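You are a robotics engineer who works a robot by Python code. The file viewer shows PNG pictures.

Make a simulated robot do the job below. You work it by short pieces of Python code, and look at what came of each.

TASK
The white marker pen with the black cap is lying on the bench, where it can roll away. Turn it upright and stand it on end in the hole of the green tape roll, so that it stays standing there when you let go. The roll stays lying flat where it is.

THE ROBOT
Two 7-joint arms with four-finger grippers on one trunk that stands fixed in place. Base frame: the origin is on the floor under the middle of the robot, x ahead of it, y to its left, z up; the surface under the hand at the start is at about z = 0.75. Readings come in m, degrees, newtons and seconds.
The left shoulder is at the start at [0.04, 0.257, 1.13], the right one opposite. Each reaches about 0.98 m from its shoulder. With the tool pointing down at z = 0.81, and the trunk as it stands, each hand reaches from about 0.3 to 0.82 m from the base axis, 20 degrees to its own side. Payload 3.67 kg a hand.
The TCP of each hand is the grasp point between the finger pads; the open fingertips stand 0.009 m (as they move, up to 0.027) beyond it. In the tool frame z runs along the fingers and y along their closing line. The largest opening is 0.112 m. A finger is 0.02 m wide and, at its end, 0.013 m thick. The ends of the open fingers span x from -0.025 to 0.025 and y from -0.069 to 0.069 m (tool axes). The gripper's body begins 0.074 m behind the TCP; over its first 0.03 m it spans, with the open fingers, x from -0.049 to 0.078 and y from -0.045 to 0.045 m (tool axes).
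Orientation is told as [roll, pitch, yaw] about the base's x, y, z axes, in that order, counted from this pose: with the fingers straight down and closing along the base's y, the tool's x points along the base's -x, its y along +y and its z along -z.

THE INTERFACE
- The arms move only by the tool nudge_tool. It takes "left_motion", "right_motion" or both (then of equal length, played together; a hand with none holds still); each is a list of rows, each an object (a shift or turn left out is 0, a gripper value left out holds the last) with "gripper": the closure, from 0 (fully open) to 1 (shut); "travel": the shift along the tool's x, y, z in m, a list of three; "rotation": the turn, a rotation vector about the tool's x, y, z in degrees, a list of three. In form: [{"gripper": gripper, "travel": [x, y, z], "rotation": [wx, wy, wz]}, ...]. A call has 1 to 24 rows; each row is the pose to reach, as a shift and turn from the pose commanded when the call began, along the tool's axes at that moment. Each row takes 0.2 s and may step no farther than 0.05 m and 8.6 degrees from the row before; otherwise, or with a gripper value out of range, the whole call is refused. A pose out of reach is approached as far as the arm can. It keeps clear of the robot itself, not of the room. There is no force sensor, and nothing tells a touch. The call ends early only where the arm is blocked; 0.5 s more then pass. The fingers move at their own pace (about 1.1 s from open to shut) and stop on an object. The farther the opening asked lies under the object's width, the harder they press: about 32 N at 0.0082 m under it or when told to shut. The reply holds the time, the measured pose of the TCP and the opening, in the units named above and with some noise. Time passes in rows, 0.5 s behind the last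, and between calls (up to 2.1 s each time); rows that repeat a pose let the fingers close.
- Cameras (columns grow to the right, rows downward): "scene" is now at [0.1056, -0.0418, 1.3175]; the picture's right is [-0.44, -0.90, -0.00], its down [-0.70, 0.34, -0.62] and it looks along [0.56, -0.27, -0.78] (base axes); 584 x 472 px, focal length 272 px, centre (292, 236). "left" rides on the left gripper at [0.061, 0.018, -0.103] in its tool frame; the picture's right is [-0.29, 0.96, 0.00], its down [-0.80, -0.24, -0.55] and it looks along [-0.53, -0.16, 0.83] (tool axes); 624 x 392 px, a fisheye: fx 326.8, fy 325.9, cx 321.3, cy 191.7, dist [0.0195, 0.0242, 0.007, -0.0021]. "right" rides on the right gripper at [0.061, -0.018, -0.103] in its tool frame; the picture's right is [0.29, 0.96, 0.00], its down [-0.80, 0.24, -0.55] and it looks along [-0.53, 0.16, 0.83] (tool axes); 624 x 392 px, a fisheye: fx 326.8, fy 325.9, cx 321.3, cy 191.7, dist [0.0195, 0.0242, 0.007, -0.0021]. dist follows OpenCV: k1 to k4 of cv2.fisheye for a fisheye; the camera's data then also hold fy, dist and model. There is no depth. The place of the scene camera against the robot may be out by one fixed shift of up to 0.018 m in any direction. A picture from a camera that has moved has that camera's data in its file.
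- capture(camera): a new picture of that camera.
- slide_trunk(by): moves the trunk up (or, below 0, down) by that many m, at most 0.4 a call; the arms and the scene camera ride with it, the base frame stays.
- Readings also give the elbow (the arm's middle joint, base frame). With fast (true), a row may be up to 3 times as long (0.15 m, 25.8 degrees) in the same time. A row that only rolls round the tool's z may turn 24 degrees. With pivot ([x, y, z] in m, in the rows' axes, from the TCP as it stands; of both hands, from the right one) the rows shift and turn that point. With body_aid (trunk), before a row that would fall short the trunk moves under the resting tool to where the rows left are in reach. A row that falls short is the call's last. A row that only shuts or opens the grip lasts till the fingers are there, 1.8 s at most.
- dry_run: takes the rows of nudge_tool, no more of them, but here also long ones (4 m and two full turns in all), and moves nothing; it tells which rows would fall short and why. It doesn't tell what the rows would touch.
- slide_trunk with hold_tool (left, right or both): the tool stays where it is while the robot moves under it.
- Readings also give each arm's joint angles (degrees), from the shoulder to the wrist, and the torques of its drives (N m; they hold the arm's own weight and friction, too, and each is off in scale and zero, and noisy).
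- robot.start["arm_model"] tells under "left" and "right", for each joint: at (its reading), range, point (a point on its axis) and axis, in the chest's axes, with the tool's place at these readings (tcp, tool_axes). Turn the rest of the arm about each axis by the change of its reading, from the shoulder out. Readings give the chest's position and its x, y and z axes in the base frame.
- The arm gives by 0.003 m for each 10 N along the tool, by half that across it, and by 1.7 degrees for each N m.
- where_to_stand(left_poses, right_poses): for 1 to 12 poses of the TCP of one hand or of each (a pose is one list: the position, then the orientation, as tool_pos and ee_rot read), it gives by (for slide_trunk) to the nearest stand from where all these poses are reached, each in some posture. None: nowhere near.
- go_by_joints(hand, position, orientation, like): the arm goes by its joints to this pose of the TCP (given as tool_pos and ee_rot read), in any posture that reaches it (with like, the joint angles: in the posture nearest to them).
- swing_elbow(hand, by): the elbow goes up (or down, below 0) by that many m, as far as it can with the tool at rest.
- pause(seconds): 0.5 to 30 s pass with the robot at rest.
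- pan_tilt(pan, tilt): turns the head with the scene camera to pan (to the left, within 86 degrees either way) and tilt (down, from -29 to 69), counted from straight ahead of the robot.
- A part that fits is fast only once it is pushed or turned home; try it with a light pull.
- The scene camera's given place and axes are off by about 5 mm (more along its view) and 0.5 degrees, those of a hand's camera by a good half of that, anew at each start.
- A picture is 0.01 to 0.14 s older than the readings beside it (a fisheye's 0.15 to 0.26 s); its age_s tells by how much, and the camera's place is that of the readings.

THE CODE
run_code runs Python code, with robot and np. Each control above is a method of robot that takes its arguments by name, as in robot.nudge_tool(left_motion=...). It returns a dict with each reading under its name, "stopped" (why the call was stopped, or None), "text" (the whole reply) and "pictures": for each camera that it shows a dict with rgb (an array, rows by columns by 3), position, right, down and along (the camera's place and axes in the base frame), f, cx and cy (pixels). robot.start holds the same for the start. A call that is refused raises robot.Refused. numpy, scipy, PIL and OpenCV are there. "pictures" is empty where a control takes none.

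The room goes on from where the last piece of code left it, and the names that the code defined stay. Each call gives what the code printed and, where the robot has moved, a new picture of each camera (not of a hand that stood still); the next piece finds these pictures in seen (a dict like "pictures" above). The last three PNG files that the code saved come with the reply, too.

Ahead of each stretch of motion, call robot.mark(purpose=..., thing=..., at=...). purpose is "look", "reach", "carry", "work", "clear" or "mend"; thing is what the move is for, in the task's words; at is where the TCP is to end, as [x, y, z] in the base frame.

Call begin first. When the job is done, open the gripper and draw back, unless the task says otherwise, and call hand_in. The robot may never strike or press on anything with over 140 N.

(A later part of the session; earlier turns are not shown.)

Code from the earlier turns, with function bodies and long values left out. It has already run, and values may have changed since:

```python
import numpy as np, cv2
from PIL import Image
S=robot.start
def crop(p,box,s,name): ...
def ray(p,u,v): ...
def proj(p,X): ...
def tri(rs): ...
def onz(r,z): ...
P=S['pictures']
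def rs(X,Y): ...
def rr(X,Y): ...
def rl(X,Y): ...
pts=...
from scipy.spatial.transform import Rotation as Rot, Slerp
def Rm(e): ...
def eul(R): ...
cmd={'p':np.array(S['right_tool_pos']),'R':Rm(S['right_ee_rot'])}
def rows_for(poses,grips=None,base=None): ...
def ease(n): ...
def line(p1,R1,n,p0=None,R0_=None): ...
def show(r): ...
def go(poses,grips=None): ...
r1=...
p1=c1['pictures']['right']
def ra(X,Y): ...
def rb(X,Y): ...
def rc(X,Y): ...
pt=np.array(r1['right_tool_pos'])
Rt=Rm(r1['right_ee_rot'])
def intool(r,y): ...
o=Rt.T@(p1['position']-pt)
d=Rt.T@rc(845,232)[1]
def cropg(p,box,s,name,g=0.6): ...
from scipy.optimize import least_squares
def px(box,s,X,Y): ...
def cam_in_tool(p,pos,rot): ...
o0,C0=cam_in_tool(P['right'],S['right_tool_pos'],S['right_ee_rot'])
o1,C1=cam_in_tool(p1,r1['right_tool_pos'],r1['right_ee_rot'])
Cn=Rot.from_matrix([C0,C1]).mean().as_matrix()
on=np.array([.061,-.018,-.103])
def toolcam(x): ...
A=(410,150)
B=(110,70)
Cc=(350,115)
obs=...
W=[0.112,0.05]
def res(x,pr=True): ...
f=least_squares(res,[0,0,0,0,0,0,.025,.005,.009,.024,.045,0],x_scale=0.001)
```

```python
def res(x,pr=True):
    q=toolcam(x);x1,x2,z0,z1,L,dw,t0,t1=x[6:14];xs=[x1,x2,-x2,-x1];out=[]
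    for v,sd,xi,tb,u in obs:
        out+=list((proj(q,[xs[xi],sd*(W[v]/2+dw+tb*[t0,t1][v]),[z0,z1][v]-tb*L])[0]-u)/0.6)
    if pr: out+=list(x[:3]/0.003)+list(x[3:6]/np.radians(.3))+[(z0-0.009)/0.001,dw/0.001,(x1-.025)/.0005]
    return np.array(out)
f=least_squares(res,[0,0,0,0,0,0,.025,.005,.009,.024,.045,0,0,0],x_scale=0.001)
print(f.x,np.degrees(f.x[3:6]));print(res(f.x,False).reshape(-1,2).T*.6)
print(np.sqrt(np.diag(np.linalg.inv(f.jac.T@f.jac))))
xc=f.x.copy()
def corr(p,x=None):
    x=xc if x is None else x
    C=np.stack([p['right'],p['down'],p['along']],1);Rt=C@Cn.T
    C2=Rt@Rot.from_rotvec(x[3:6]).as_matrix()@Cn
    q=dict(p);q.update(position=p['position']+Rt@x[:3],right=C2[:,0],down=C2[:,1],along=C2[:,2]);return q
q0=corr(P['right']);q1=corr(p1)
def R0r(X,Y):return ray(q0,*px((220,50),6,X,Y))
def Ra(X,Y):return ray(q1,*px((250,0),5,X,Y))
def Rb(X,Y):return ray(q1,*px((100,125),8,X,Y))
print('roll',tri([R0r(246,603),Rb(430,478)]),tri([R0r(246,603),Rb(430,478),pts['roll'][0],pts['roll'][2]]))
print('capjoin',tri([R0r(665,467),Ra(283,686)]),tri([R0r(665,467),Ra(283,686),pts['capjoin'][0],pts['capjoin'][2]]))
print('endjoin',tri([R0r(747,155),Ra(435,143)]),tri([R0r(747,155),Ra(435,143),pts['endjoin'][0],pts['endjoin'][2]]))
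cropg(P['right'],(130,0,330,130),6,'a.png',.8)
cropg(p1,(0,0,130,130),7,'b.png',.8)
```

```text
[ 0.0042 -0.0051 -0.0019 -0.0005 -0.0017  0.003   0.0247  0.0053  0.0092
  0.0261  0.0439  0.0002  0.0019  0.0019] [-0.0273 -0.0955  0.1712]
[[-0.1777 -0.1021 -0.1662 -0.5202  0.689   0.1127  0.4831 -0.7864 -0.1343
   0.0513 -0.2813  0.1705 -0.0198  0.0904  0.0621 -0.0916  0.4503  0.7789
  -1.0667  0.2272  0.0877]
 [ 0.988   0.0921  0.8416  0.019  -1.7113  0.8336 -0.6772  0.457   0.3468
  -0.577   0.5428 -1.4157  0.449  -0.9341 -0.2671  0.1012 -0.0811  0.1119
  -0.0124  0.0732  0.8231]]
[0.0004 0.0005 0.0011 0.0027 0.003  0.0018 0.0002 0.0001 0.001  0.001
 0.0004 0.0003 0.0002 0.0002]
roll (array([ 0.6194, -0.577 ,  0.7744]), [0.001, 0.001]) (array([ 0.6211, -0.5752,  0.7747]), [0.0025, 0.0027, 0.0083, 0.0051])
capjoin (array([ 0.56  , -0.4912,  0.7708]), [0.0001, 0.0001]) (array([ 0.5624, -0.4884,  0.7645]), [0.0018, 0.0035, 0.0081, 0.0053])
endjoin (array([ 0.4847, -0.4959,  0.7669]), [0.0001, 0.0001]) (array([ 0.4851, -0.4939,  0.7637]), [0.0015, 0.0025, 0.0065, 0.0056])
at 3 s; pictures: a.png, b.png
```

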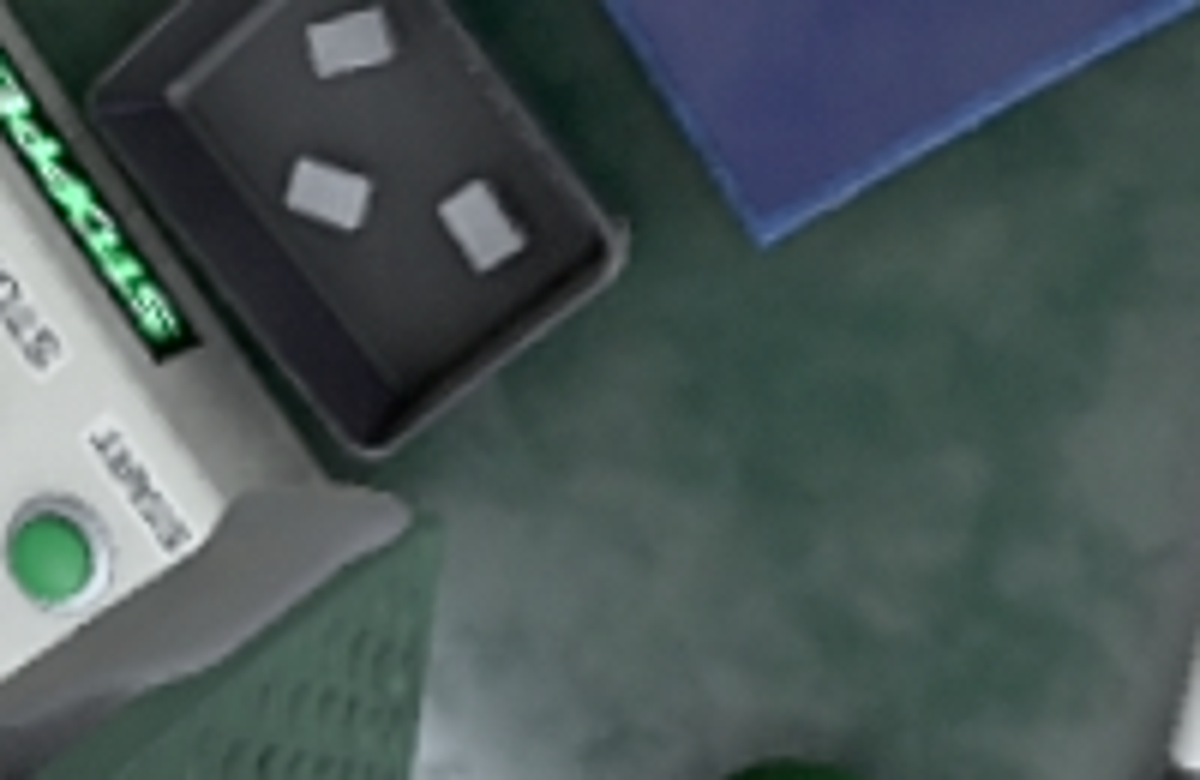

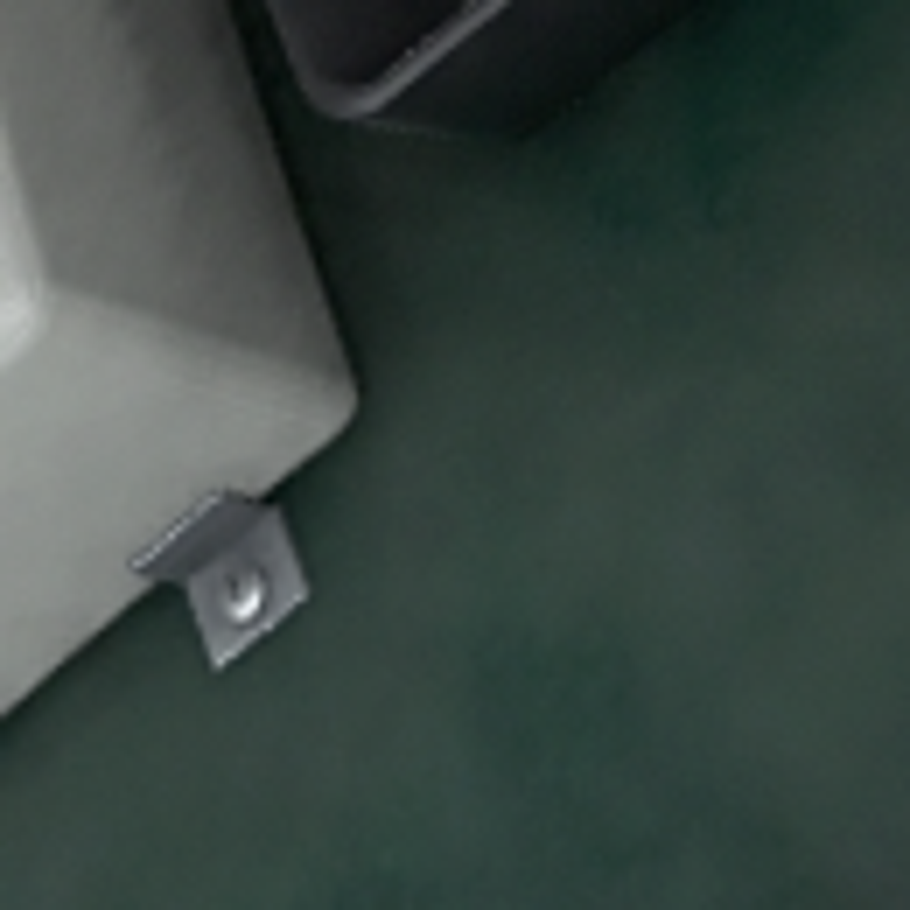

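```python
from scipy.ndimage import map_coordinates, gaussian_filter
def avgcap(cam,n=4):
    L=[robot.capture(camera=cam)['pictures'][cam] for _ in range(n)]
    q=dict(L[0]);q['rgb']=np.mean([l['rgb'] for l in L],0).astype(np.uint8)
    print(cam,'pos sd',np.std([l['position'] for l in L],0))
    for k in ('position','right','down','along'): q[k]=np.mean([l[k] for l in L],0)
    return q
p1a=avgcap('right');pl=avgcap('left');q1=corr(p1a)
print(p1a['position'],pl['position'])
def edges(img,U,N,w=2.5,sign=0):
    t=np.linspace(-w,w,41);out=[]
    for u,n in zip(U,N):
        n=n/np.linalg.norm(n);c=u[None]+t[:,None]*n
        v=map_coordinates(img,[c[:,1],c[:,0]],order=3);g=np.gradient(v)*(sign if sign else 1)
        if not sign:g=abs(g)
        i=g.argmax();m=(abs(t-t[i])<1.3);ww=np.clip(g[m],0,None)**2
        out.append(u+n*(t[m]@ww/ww.sum()))
    return np.array(out)
def ringpts(c,r,a): return np.stack([c[0]+r*np.cos(a),c[1]+r*np.sin(a),c[2]+0*a],1)
ang=np.linspace(0,2*np.pi,36,endpoint=False)
def ringedge(q,cpx,r,z=.7745):
    c=onz(ray(q,*cpx),z);U=proj(q,ringpts(c,r,ang));N=U-proj(q,c)
    return edges(q['rgb'][...,0].astype(float),U,N,1.6,-1)
E={'0':ringedge(q0,px((220,50),6,246,603),.019),'1':ringedge(q1,px((100,125),8,430,478),.019)}
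def fitcirc(q,Ed,z):
    X=np.array([onz(ray(q,*u),z) for u in Ed])
    f=least_squares(lambda x:np.hypot(X[:,0]-x[0],X[:,1]-x[1])-x[2],[.62,-.575,.019]);return f.x,f.fun.std()
for z in (.768,.771,.774,.777):
    print(z,fitcirc(q0,E['0'],z),fitcirc(q1,E['1'],z))
# marker: white section ends on the top line and the side outlines
def markfit(q,a,b,z):
    A=onz(ray(q,*a),z+.008);B=onz(ray(q,*b),z+.008);g=q['rgb'].astype(float).mean(2)
    d=(B-A)/np.linalg.norm(B-A);n=np.cross([0,0,1],d)
    ua,ub=proj(q,A)[0],proj(q,B)[0]
    e=edges(g,[ua,ub],[ua-ub,ub-ua],3,-1)
    A=onz(ray(q,*e[0]),z+.008);B=onz(ray(q,*e[1]),z+.008)
    Cs=np.array([A+(B-A)*s-[0,0,.008] for s in np.linspace(.15,.85,12)])
    sides=[]
    for sg in (1,-1):
        U=proj(q,Cs+sg*.008*n);e=edges(g,U,U-proj(q,Cs),3,-1);sides.append(np.array([onz(ray(q,*u),z) for u in e]))
    M=(sides[0]+sides[1])/2;pf=np.polyfit(M[:,0],M[:,1],1)
    return A[0].round(4),B[0].round(4),np.linalg.norm(B-A).round(4),np.polyval(pf,.55).round(4),np.degrees(np.arctan(pf[0])).round(2),np.mean((sides[0]-sides[1])@n).round(4)
for z in (.756,.759,.762,.765):
    print(z,np.array(markfit(q0,px((220,50),6,747,155),px((220,50),6,665,467),z)),np.array(markfit(q1,px((250,0),5,435,133),px((250,0),5,283,686),z)))
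cropg(pl,(90,145,240,325),6,'a.png');cropg(pl,(430,55,550,245),6,'b.png')
```

```text
right pos sd [0. 0. 0.]
left pos sd [0. 0. 0.]
[ 0.5676 -0.4999  0.9728] [0.4465 0.0035 1.0964]
0.768 (array([ 0.6244, -0.5783,  0.0205]), np.float64(0.000250784381932075)) (array([ 0.6207, -0.5788,  0.0201]), np.float64(9.440802899610377e-05))
0.771 (array([ 0.6228, -0.5781,  0.0203]), np.float64(0.00024901418648975467)) (array([ 0.6199, -0.5778,  0.0198]), np.float64(9.304846651530343e-05))
0.774 (array([ 0.6212, -0.5779,  0.0202]), np.float64(0.0002472439910474291)) (array([ 0.6191, -0.5767,  0.0196]), np.float64(9.16889040345097e-05))
0.777 (array([ 0.6196, -0.5778,  0.02  ]), np.float64(0.0002454737956051366)) (array([ 0.6183, -0.5757,  0.0193]), np.float64(9.032934155372352e-05))
0.756 [ 0.4865  0.5635  0.0772 -0.4902  3.17    0.0161] [ 0.4819  0.5597  0.078  -0.4911  3.45    0.0171]
0.759 [ 0.4859  0.5624  0.0766 -0.4906  3.2     0.016 ] [ 0.4831  0.5597  0.0769 -0.4913  3.45    0.0168]
0.762 [ 0.4853  0.5612  0.0761 -0.4909  3.17    0.0158] [ 0.4842  0.5598  0.0758 -0.4915  3.45    0.0166]
0.765 [ 0.4847  0.56    0.0756 -0.4913  3.16    0.0157] [ 0.4854  0.5599  0.0747 -0.4917  3.45    0.0164]
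at 3 s; pictures: a.png, b.png
```

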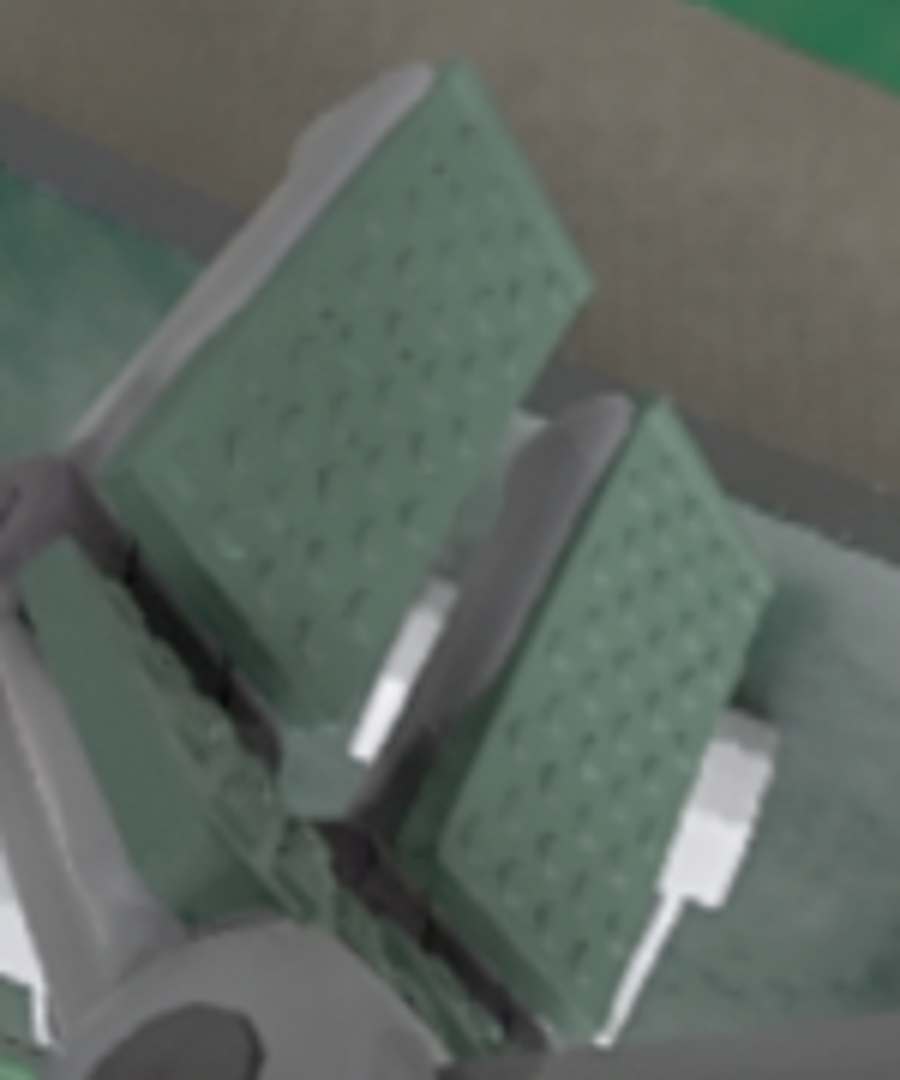

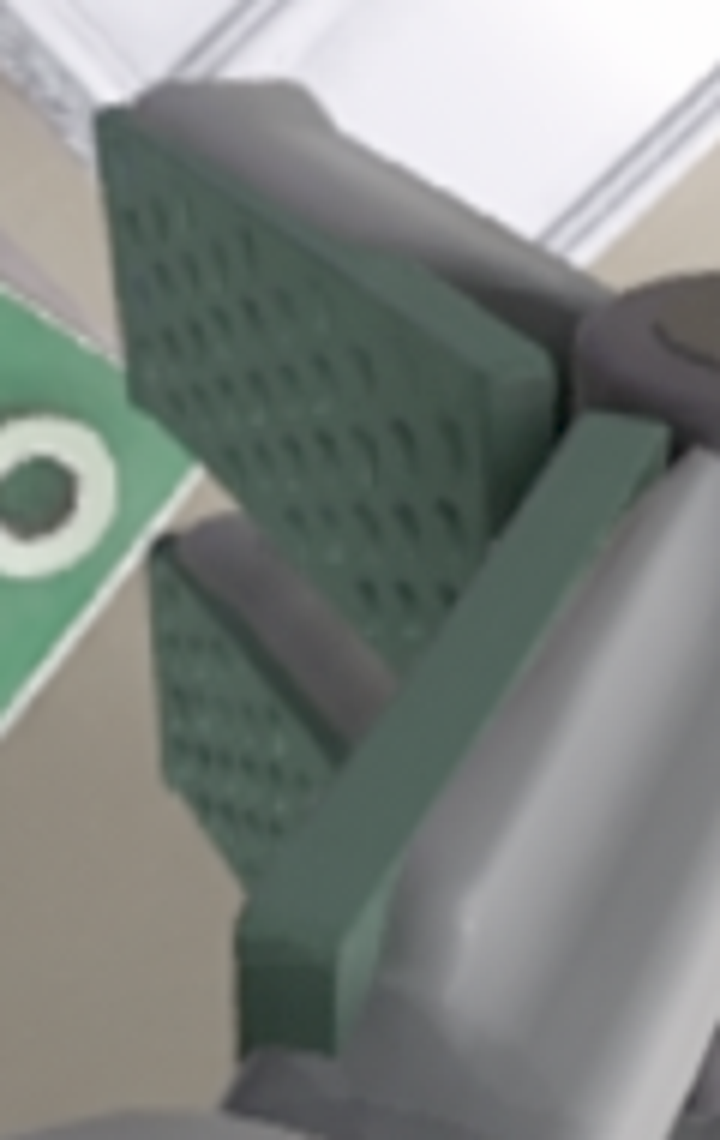

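```python
def tcp_from(p):
    C=np.stack([p['right'],p['down'],p['along']],1);Rt=C@Cn.T
    return p['position']-Rt@on,Rt
t,Rt=tcp_from(p1a);print(t,eul(Rt),cmd['p'])
cmd['p']=t.copy()
Rg=Rm([0,25,3.5]);pg=np.array([0.542,-0.4918,0.7895])
poses=[]
p0=cmd['p'].copy()
for (p,R),s in zip(line(pg,Rg,6),ease(6)):
    p=p.copy();p[1]=p0[1]+(pg[1]-p0[1])*min(1,s*1.25);poses.append((p,R))
d=robot.dry_run(right_motion=rows_for(poses));print(d['text'])
if 'every row' in d['text']:
    robot.mark(purpose='reach',thing='white marker pen',at=[float(x) for x in pg])
    r2=go(poses)
    p2=robot.capture(camera='right')['pictures']['right'];t,Rt=tcp_from(p2);print(t,eul(Rt))
    cropg(p2,(200,0,500,330),3,'a.png',.7)
```

```text
[ 0.5783 -0.4815  0.8536] [-0.1733 24.9261  3.843 ] [ 0.5785 -0.4834  0.8514]
every row is in reach
{'stopped': None, 'clock': 5.1, 'right_tool_pos': [0.5466, -0.4943, 0.7957], 'right_ee_rot': [-1.0, 24.1, 3.1], 'right_grip_width': 0.0511, 'right_joint angles': [-64.6, 136.3, 24.5, 72.2, 127.9, -78.9, 2.1], 'right_joint torques': [20.98, 5.44, 7.44, -0.22, 1.3, -1.0, -0.17], 'right_elbow': [0.2913, -0.4903, 1.2147], 'chest position': [0.006, -0.001, 1.1283]}
[ 0.5455 -0.4952  0.7951] [-1.1574 24.0462  3.0416]
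at 5 s; pictures: scene, right, a.png
```

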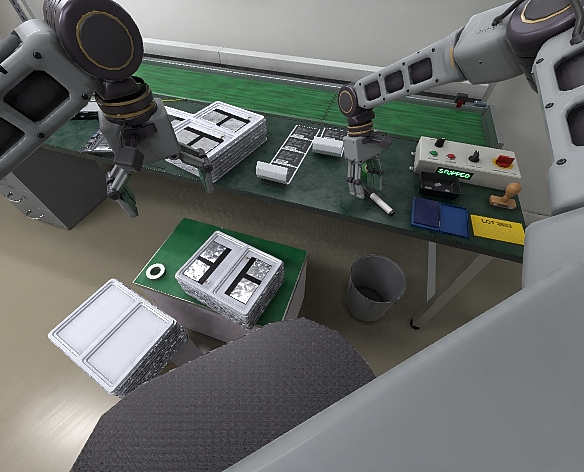

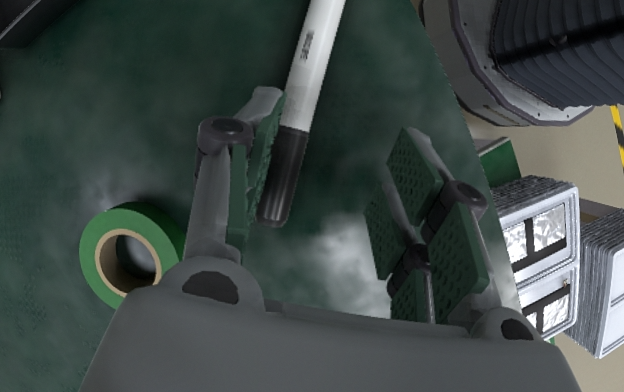

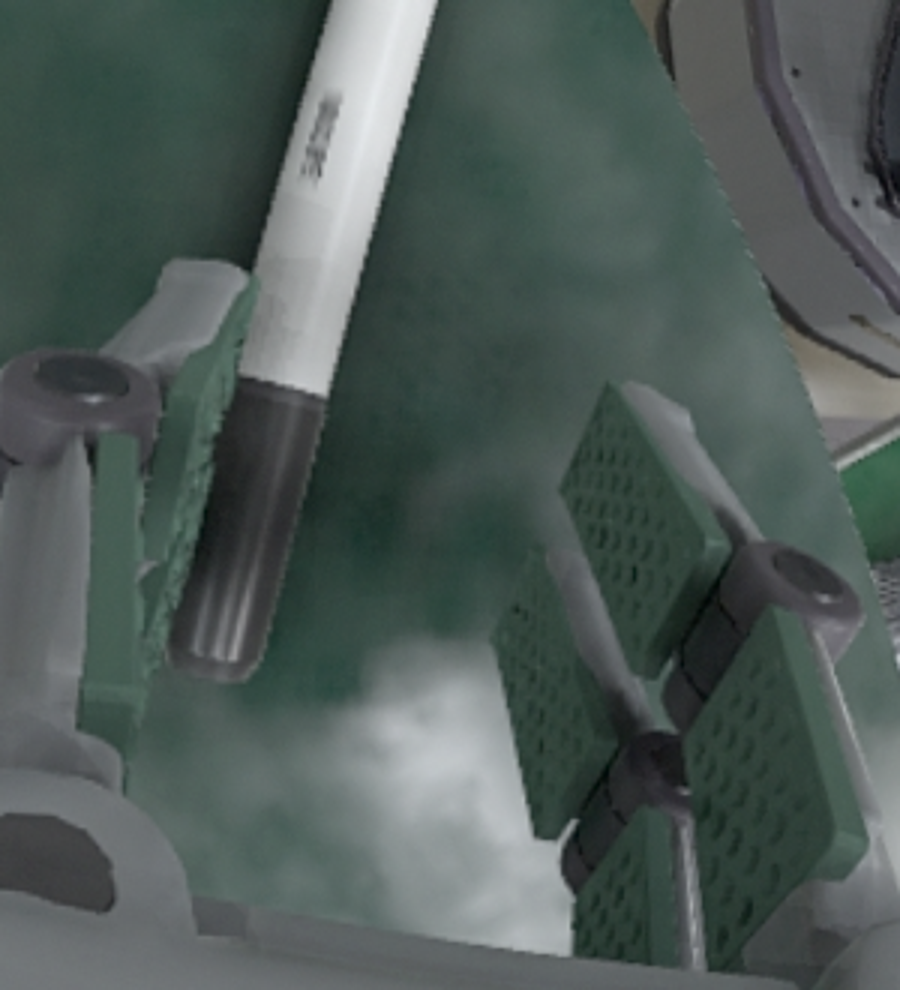

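```python
ps2=robot.capture(camera='scene')['pictures']['scene'];pl2=robot.capture(camera='left')['pictures']['left']
cropg(ps2,(320,130,440,230),8,'a.png',.8);cropg(pl2,(0,140,110,280),7,'b.png',.8);cropg(r1['pictures']['scene'] if 'scene' in r1['pictures'] else P['scene'],(320,130,440,230),8,'c.png',.8)
q2=corr(p2)
for z in (.762,.77):
    print(z,[onz(ray(q2,*px((200,0),3,*u)),z) for u in [(283,388),(329,398),(212,680),(332,0),(437,0)]])
print('roll',onz(ray(q2,128,262),.772))
print(r2['text'])
```

```text
0.762 [array([ 0.5272, -0.5154,  0.762 ]), array([ 0.5264, -0.508 ,  0.762 ]), array([ 0.5761, -0.5119,  0.762 ]), array([ 0.4634, -0.529 ,  0.762 ]), array([ 0.4571, -0.513 ,  0.762 ])]
0.77 [array([ 0.5274, -0.5155,  0.77  ]), array([ 0.5266, -0.5085,  0.77  ]), array([ 0.5737, -0.5122,  0.77  ]), array([ 0.4669, -0.5284,  0.77  ]), array([ 0.4609, -0.5132,  0.77  ])]
roll [ 0.615  -0.5771  0.772 ]
clock: 5.1
left_tool_pos: [0.508, -0.0149, 0.9929]
left_ee_rot: [0.1, 0.2, 0.1]
left_grip_width: 0.1121
left_joint angles: [78.1, 18.2, -65.0, 98.0, 80.9, -112.2, 75.6]
left_joint torques: [25.58, 0.0, 11.0, 2.02, 0.12, -0.02, -0.04]
left_elbow: [0.3787, 0.3393, 1.0738]
right_tool_pos: [0.5466, -0.4943, 0.7957]
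right_ee_rot: [-1.0, 24.1, 3.1]
right_grip_width: 0.0511
right_joint angles: [-64.6, 136.3, 24.5, 72.2, 127.9, -78.9, 2.1]
right_joint torques: [20.98, 5.44, 7.44, -0.22, 1.3, -1.0, -0.17]
right_elbow: [0.2913, -0.4903, 1.2147]
right joints allow a turn about the tool's z of: [170.0, -170.0]
trunk travel left (down, up): [-0.25, 0.264]
chest position: [0.006, -0.001, 1.1283]
chest axes: [[1.0, 0.0001, -0.0048], [0.0, 1.0, 0.0014], [0.0048, -0.0014, 1.0]]
head pan, tilt: [-26.0, 51.3]
at 5 s; pictures: a.png, b.png, c.png
```

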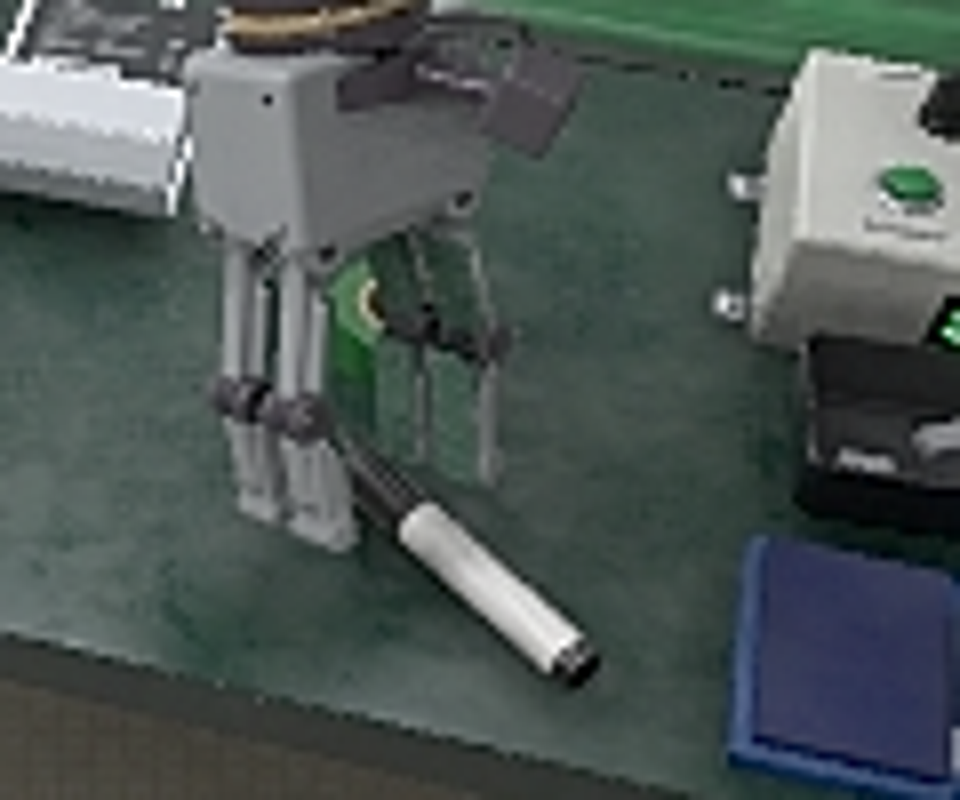

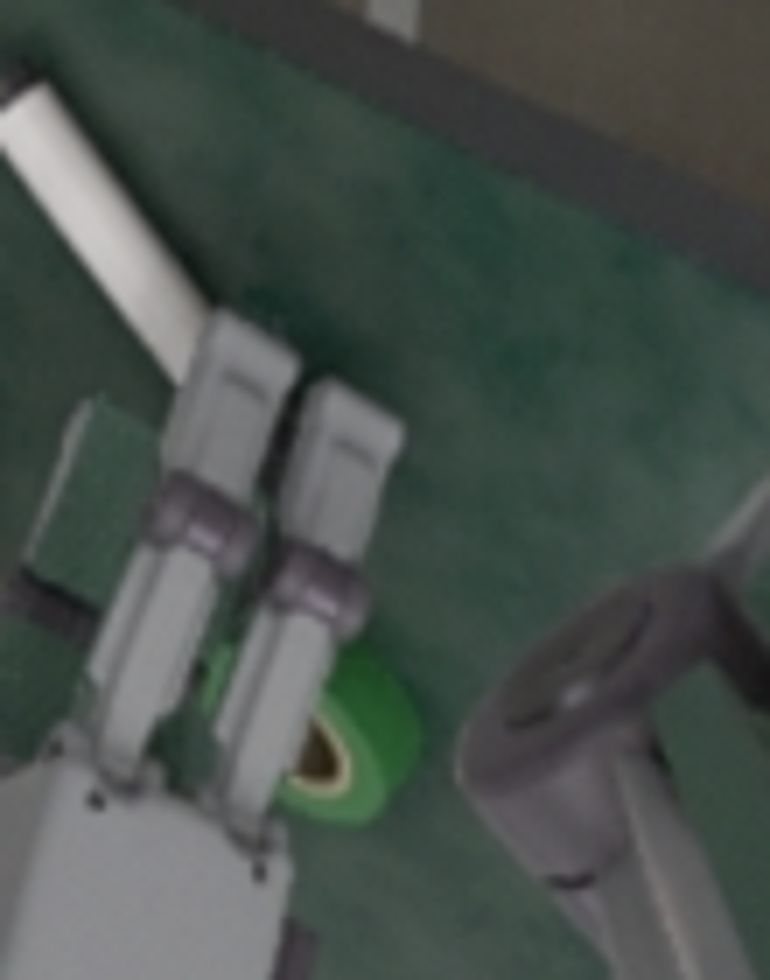

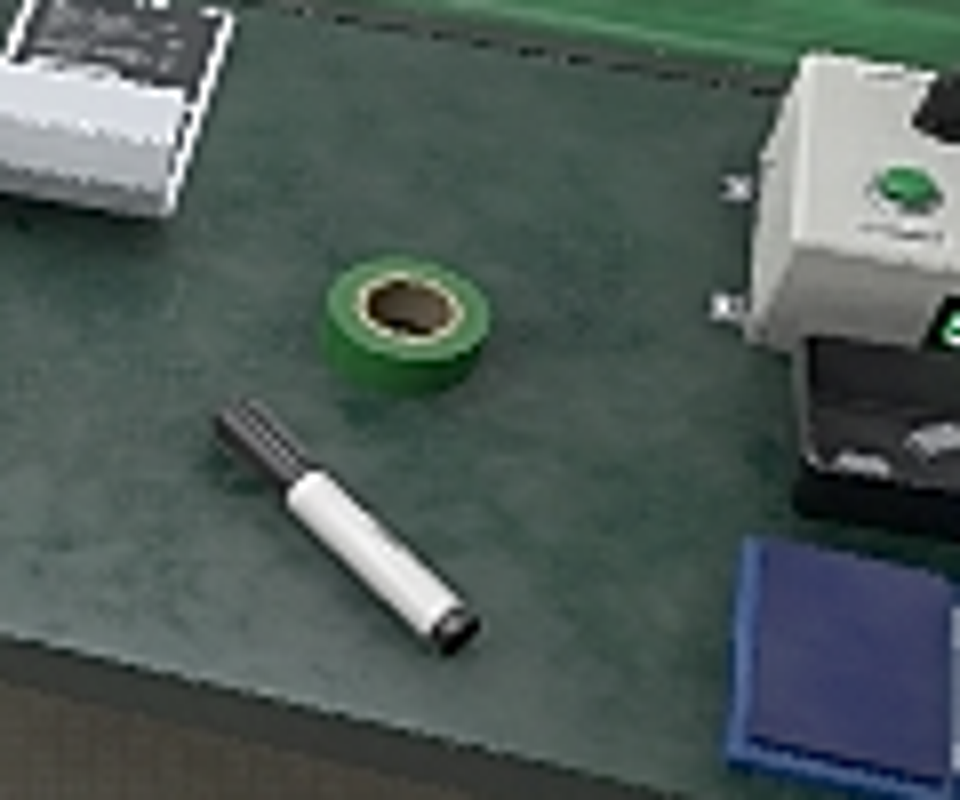

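```python
p2a=avgcap('right');q2=corr(p2a)
g=q2['rgb'].astype(float).mean(2)
def outline(q,A,B,z,ss,sides=(1,-1),r=.0082):
    g=q['rgb'].astype(float).mean(2);A=np.array([*A,z]);B=np.array([*B,z]);d=(B-A)/np.linalg.norm(B-A);n=np.cross([0,0,1],d)
    Cs=np.array([A+(B-A)*s for s in ss]);out=[]
    for sg in sides:
        U=proj(q,Cs+sg*r*n);e=edges(g,U,U-proj(q,Cs),5,-1);out.append(np.array([onz(ray(q,*u),z) for u in e]))
    return out
for z in (.762,.768):
    s=outline(q2,(0.465,-0.5207),(0.503,-0.518),z,np.linspace(0,1,10));M=(s[0]+s[1])/2;pf=np.polyfit(M[:,0],M[:,1],1)
    print(z,np.polyval(pf,[.45,.51,.527,.575]),np.degrees(np.arctan(pf[0])),np.linalg.norm(s[0]-s[1],axis=1).mean())
for z in (.768,.772,.776,.78):
    c=np.array([.6195,-.577,.773]);a=np.radians(np.linspace(110,330,24));U=proj(q2,ringpts(c,.0197,a))
    e=edges(q2['rgb'][...,0].astype(float),U,U-proj(q2,c),5,-1)
    print(z,fitcirc(q2,e,z),fitcirc(q1,E['1'],z)[0],fitcirc(q0,E['0'],z)[0])
im=(255*(q2['rgb']/255.)**.7).astype(np.uint8).copy();im=cv2.resize(im,None,fx=4,fy=4,interpolation=cv2.INTER_CUBIC)
for u in e: cv2.circle(im,tuple(((u+.5)*4).astype(int)),2,(255,0,0),-1)
Image.fromarray(im[250:1300,280:1400]).save('a.png')
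for n,u in (('j',(418,522)),('e',(560,655))): print(n,onz(ray(ps2,*px((320,130),8,*u)),.768))
print(onz(rs(303,485),.768),onz(rs(445,617),.768))
```

```text
right pos sd [0. 0. 0.]
0.762 [-0.5215 -0.5176 -0.5165 -0.5134] 3.6986802561860044 0.016263840030475228
code11:17: RuntimeWarning: invalid value encountered in scalar divide
  out.append(u+n*(t[m]@ww/ww.sum()))
Traceback (most recent call last):
  File "code14", line 10, in <module>
    s=outline(q2,(0.465,-0.5207),(0.503,-0.518),z,np.linspace(0,1,10));M=(s[0]+s[1])/2;pf=np.polyfit(M[:,0],M[:,1],1)
                                                                                          ~~~~~~~~~~^^^^^^^^^^^^^^^^^
numpy.linalg.LinAlgError: SVD did not converge in Linear Least Squares
at 5 s; pictures: none, as the robot has not moved
```

```python
c=np.array([.618,-.577,.773]);a=np.radians(np.linspace(110,300,20));U=proj(q2,ringpts(c,.0197,a))
e=edges(q2['rgb'][...,0].astype(float),U,U-proj(q2,c),4,-1);e=e[np.isfinite(e).all(1)]
for z in (.768,.772,.776,.78):
    print(z,fitcirc(q2,e,z),fitcirc(q1,E['1'],z)[0],fitcirc(q0,E['0'],z)[0])
im=(255*(q2['rgb']/255.)**.7).astype(np.uint8).copy();im=cv2.resize(im,None,fx=4,fy=4,interpolation=cv2.INTER_CUBIC)
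for u in e: cv2.circle(im,tuple(((u+.5)*4).astype(int)),2,(255,0,0),-1)
Image.fromarray(im[250:1300,280:1400]).save('a.png')
for n,u in (('j',(418,522)),('e',(560,655))): print(n,onz(ray(ps2,*px((320,130),8,*u)),.768))
print(onz(rs(303,485),.768),onz(rs(445,617),.768))
t,Rt=tcp_from(p2a)
for xx in (-.0247,-.0053,.0053,.0247): print(t+Rt@[xx,-.0255,.026],t+Rt@[xx,.0255,.026])
```

```text
0.768 (array([ 0.6193, -0.5793,  0.0201]), np.float64(6.46746977964091e-05)) [ 0.6207 -0.5788  0.0201] [ 0.6244 -0.5783  0.0205]
0.772 (array([ 0.6169, -0.5777,  0.0196]), np.float64(6.294835341604364e-05)) [ 0.6196 -0.5774  0.0197] [ 0.6222 -0.5781  0.0203]
0.776 (array([ 0.6145, -0.576 ,  0.019 ]), np.float64(6.122200901411254e-05)) [ 0.6185 -0.576   0.0194] [ 0.6201 -0.5778  0.0201]
0.78 (array([ 0.6121, -0.5743,  0.0185]), np.float64(5.9495664623006063e-05)) [ 0.6175 -0.5746  0.019 ] [ 0.618  -0.5776  0.0199]
j [ 0.5331 -0.5099  0.768 ]
e [ 0.4567 -0.5139  0.768 ]
[ 0.5688 -0.4848  0.768 ] [ 0.4896 -0.4905  0.768 ]
[ 0.5591 -0.5205  0.7617] [ 0.5559 -0.4696  0.7608]
[ 0.5414 -0.5215  0.7696] [ 0.5382 -0.4706  0.7687]
[ 0.5317 -0.522   0.774 ] [ 0.5286 -0.4711  0.773 ]
[ 0.514  -0.5229  0.7819] [ 0.5109 -0.472   0.7809]
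at 5 s; pictures: a.png
```

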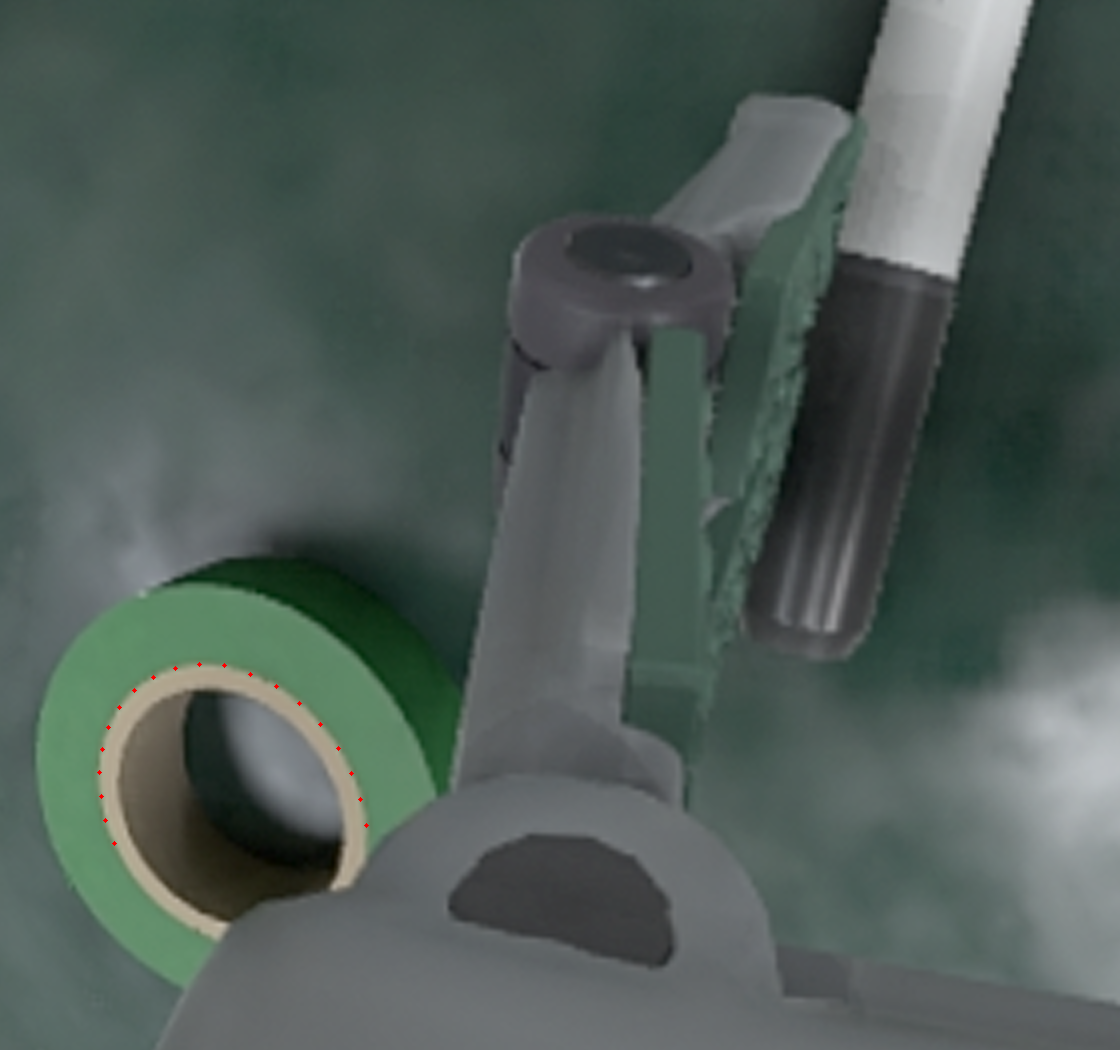

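```python
def spline(keys,n):
    # keys: list of (p,R); smooth path through them with eased timing
    from scipy.interpolate import PchipInterpolator as PI
    Ps=np.array([k[0] for k in keys]);Ra=keys[0][1]
    rv=np.array([Rot.from_matrix(k[1]@Ra.T).as_rotvec() for k in keys])
    dl=np.linalg.norm(np.diff(Ps,axis=0),axis=1)+0.2*np.linalg.norm(np.diff(rv,axis=0),axis=1)
    s=np.r_[0,np.cumsum(dl)];s/=s[-1];fp=PI(s,Ps);fr=PI(s,rv)
    return [(fp(min(1,u)),Rot.from_rotvec(fr(min(1,u))).as_matrix()@Ra) for u in ease(n)]
Rg=Rm([0,25,3.7]);pg=np.array([0.509,-0.5177,0.788])
pre=pg-0.026*Rg[:,2]
poses=[(np.array(p),R) for p,R in [((0.543,-0.492,0.797),cmd['R']),((0.542,-0.493,0.807),cmd['R']),((0.537,-0.500,0.813),Rg),((0.528,-0.510,0.814),Rg),((0.522,-0.5155,0.8125),Rg),(pre,Rg)]]
d=robot.dry_run(right_motion=rows_for(poses+[(pg,Rg)]));print(d['text'])
if 'every row' in d['text']:
    robot.mark(purpose='mend',thing='white marker pen',at=[float(x) for x in pre])
    r3=go(poses)
    p3=avgcap('right');t,Rt=tcp_from(p3);print(t,eul(Rt),pre)
    cropg(p3,(200,0,500,330),3,'a.png',.7)
```

```text
every row is in reach
{'stopped': None, 'clock': 6.7, 'right_tool_pos': [0.5196, -0.5182, 0.8121], 'right_ee_rot': [0.1, 24.9, 3.8], 'right_grip_width': 0.0499, 'right_joint angles': [-59.6, 132.1, 21.5, 76.2, 126.5, -80.2, 0.5], 'right_joint torques': [29.34, 8.39, 10.96, -6.4, -0.01, -0.74, -0.01], 'right_elbow': [0.2659, -0.5097, 1.2272], 'chest position': [0.0053, -0.0012, 1.1297]}
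right pos sd [0. 0. 0.]
[ 0.5195 -0.5185  0.8106] [ 0.1442 24.9668  3.8432] [ 0.52   -0.517   0.8116]
at 7 s; pictures: scene, right, a.png
```

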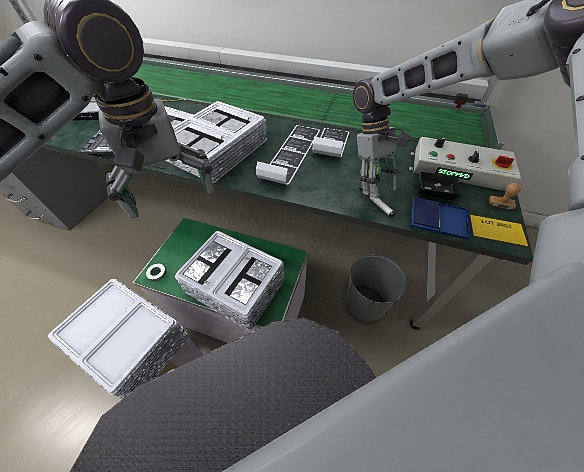

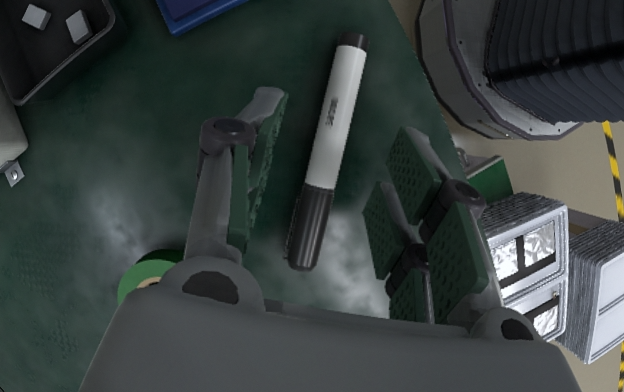

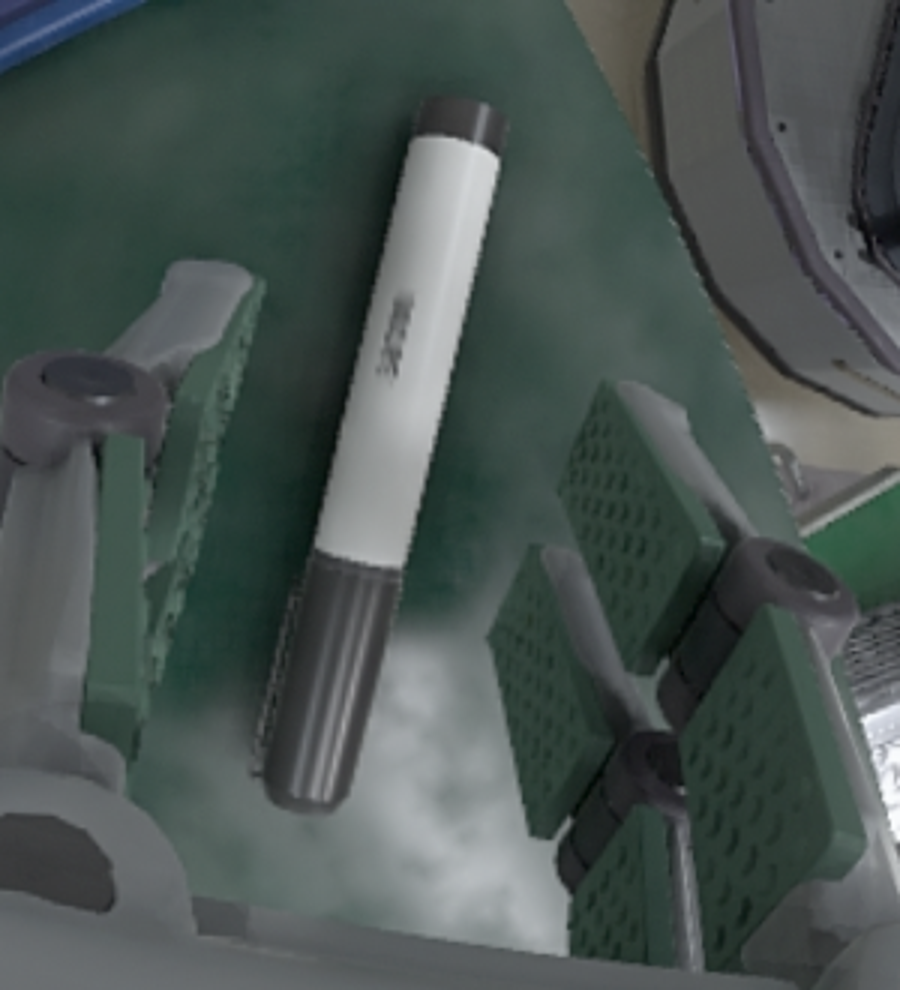

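```python
q3=corr(p3)
for z in (.756,.759,.762,.765):
    print(z,np.array(markfit(q3,px((200,0),3,455,138),px((200,0),3,360,562),z)),onz(ray(q3,*px((200,0),3,462,98)),z+.008),onz(ray(q3,*px((200,0),3,303,812)),z))
# bracket on the bench in views 1 and 3
cropg(p3,(0,130,60,210),12,'a.png',.8)
cropg(p3,(100,0,260,60),7,'b.png',.8)
```

```text
0.756 [ 0.4476  0.5248  0.0776 -0.5119  5.81    0.0167] [ 0.44   -0.5251  0.764 ] [ 0.5759 -0.5087  0.756 ]
0.759 [ 0.4487  0.5244  0.0762 -0.5123  5.8     0.0165] [ 0.4411 -0.5254  0.767 ] [ 0.5747 -0.5093  0.759 ]
0.762 [ 0.4497  0.5241  0.0748 -0.5127  5.82    0.0163] [ 0.4423 -0.5258  0.77  ] [ 0.5735 -0.5099  0.762 ]
0.765 [ 0.4508  0.5238  0.0735 -0.5131  5.87    0.0162] [ 0.4435 -0.5261  0.773 ] [ 0.5723 -0.5105  0.765 ]
at 7 s; pictures: a.png, b.png
```

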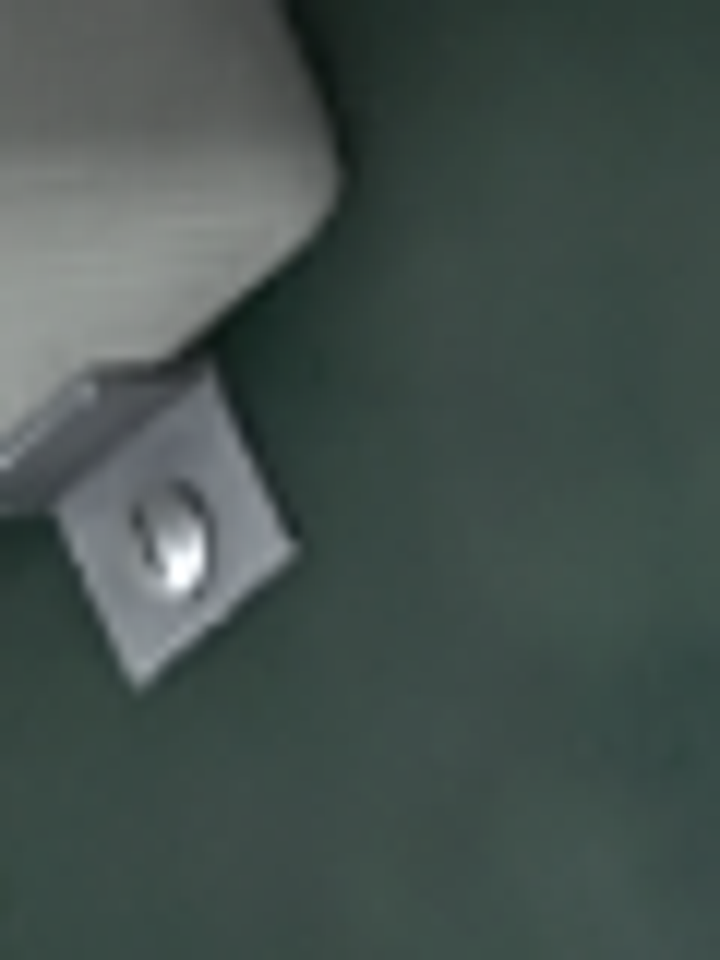

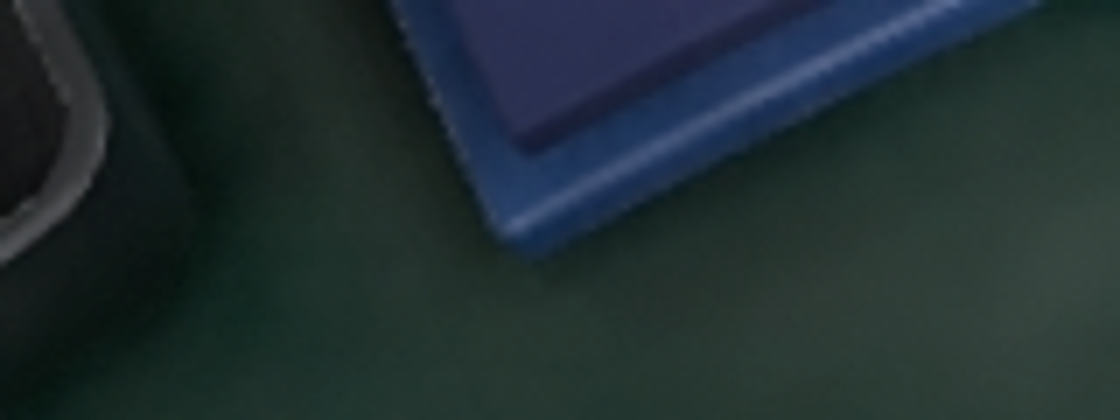

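```python
for a,b in [((309,597),(301,548)),((217,670),(139,693)),((277,505),(210,365))]:
    print(tri([ray(q1,*px((0,0),7,*a)),ray(q3,*px((0,130),12,*b))]))
```

```text
(array([ 0.58  , -0.7063,  0.7451]), [0.0002, 0.0002])
(array([ 0.5908, -0.7148,  0.7482]), [0.0002, 0.0002])
(array([ 0.5708, -0.7127,  0.7478]), [0.0001, 0.0001])
at 7 s; pictures: none, as the robot has not moved
```

```python
Rg=Rm([0,25,5.7]);pg=np.array([0.507,-0.516,0.7868])
poses=line(pg,Rg,4)
robot.mark(purpose='reach',thing='white marker pen',at=[float(x) for x in pg])
r4=go(poses)
p4=avgcap('right');t,Rt=tcp_from(p4);print(t,eul(Rt))
q4=corr(p4)
cropg(p4,(200,0,500,330),3,'a.png',.7)
```

```text
{'stopped': None, 'clock': 7.9, 'right_tool_pos': [0.5061, -0.5152, 0.7873], 'right_ee_rot': [0.1, 24.8, 5.9], 'right_grip_width': 0.0499, 'right_joint angles': [-60.9, 131.4, 21.0, 78.6, 124.6, -77.0, 0.3], 'right_joint torques': [28.0, 8.02, 11.36, -5.99, 0.07, -0.78, 0.01], 'right_elbow': [0.2635, -0.5156, 1.2221], 'chest position': [0.0051, -0.0012, 1.1297]}
right pos sd [0. 0. 0.]
[ 0.5082 -0.5157  0.7866] [-0.0225 24.7032  5.8425]
at 8 s; pictures: scene, right, a.png
```

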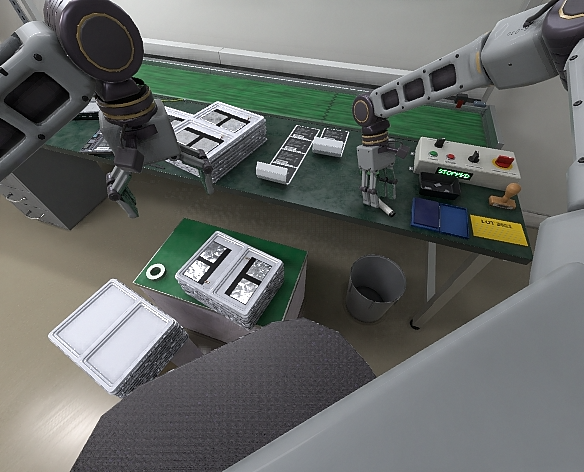

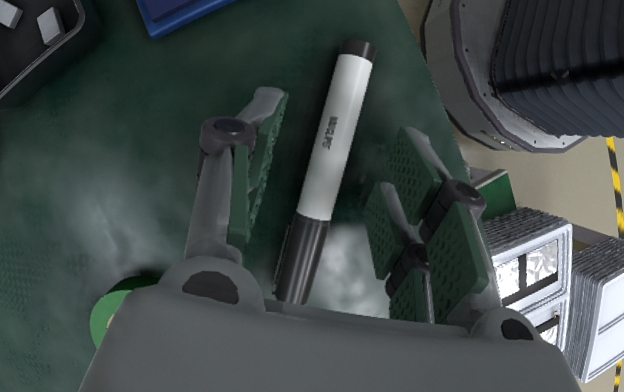

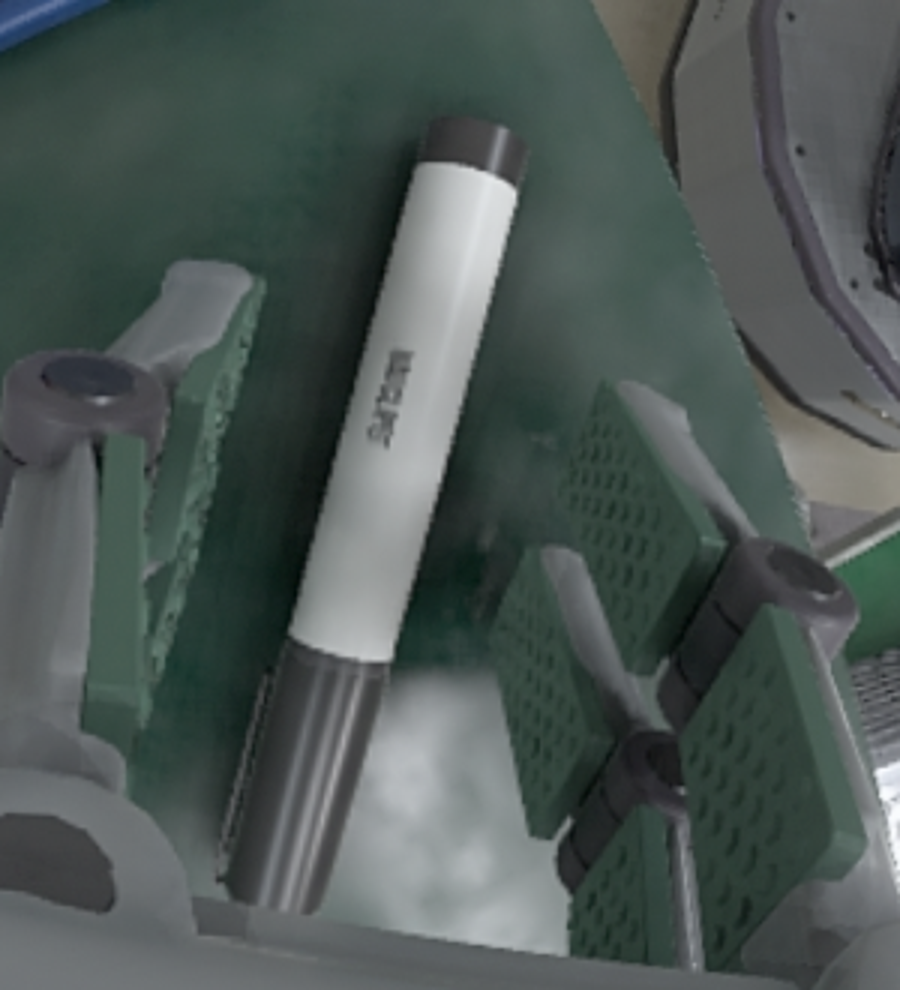

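```python
for z in (.756,.759,.762):
    print(z,np.array(markfit(q4,px((200,0),3,468,166),px((200,0),3,338,657),z)),onz(ray(q4,*px((200,0),3,478,118)),z+.008))
print(t+Rt@[-.0247,0,.026])
robot.mark(purpose='reach',thing='white marker pen',at=[float(x) for x in pg])
r5=go([(cmd['p'],cmd['R'])],[1.0])
p5=avgcap('right');t,Rt=tcp_from(p5);print(t,eul(Rt))
cropg(p5,(200,0,500,330),3,'a.png',.7)
```

```text
0.756 [ 0.4488  0.5259  0.0776 -0.5106  6.21    0.0164] [ 0.4407 -0.524   0.764 ]
0.759 [ 0.4497  0.5252  0.0759 -0.5112  6.02    0.0163] [ 0.4418 -0.5244  0.767 ]
0.762 [ 0.4507  0.5246  0.0743 -0.5115  6.08    0.0162] [ 0.4429 -0.5247  0.77  ]
[ 0.5197 -0.5145  0.7527]
{'stopped': None, 'clock': 8.7, 'right_tool_pos': [0.5066, -0.5161, 0.7878], 'right_ee_rot': [0.2, 24.9, 5.9], 'right_grip_width': 0.0167, 'right_joint angles': [-60.8, 131.3, 21.0, 78.6, 124.7, -77.2, 0.1], 'right_joint torques': [29.23, 7.42, 11.09, -5.27, -0.02, -0.74, -0.03], 'right_elbow': [0.2635, -0.5156, 1.2221], 'chest position': [0.0053, -0.0013, 1.1297]}
right pos sd [0. 0. 0.]
[ 0.5071 -0.5156  0.7873] [ 0.1808 24.8241  5.7877]
at 9 s; pictures: scene, right, a.png
```

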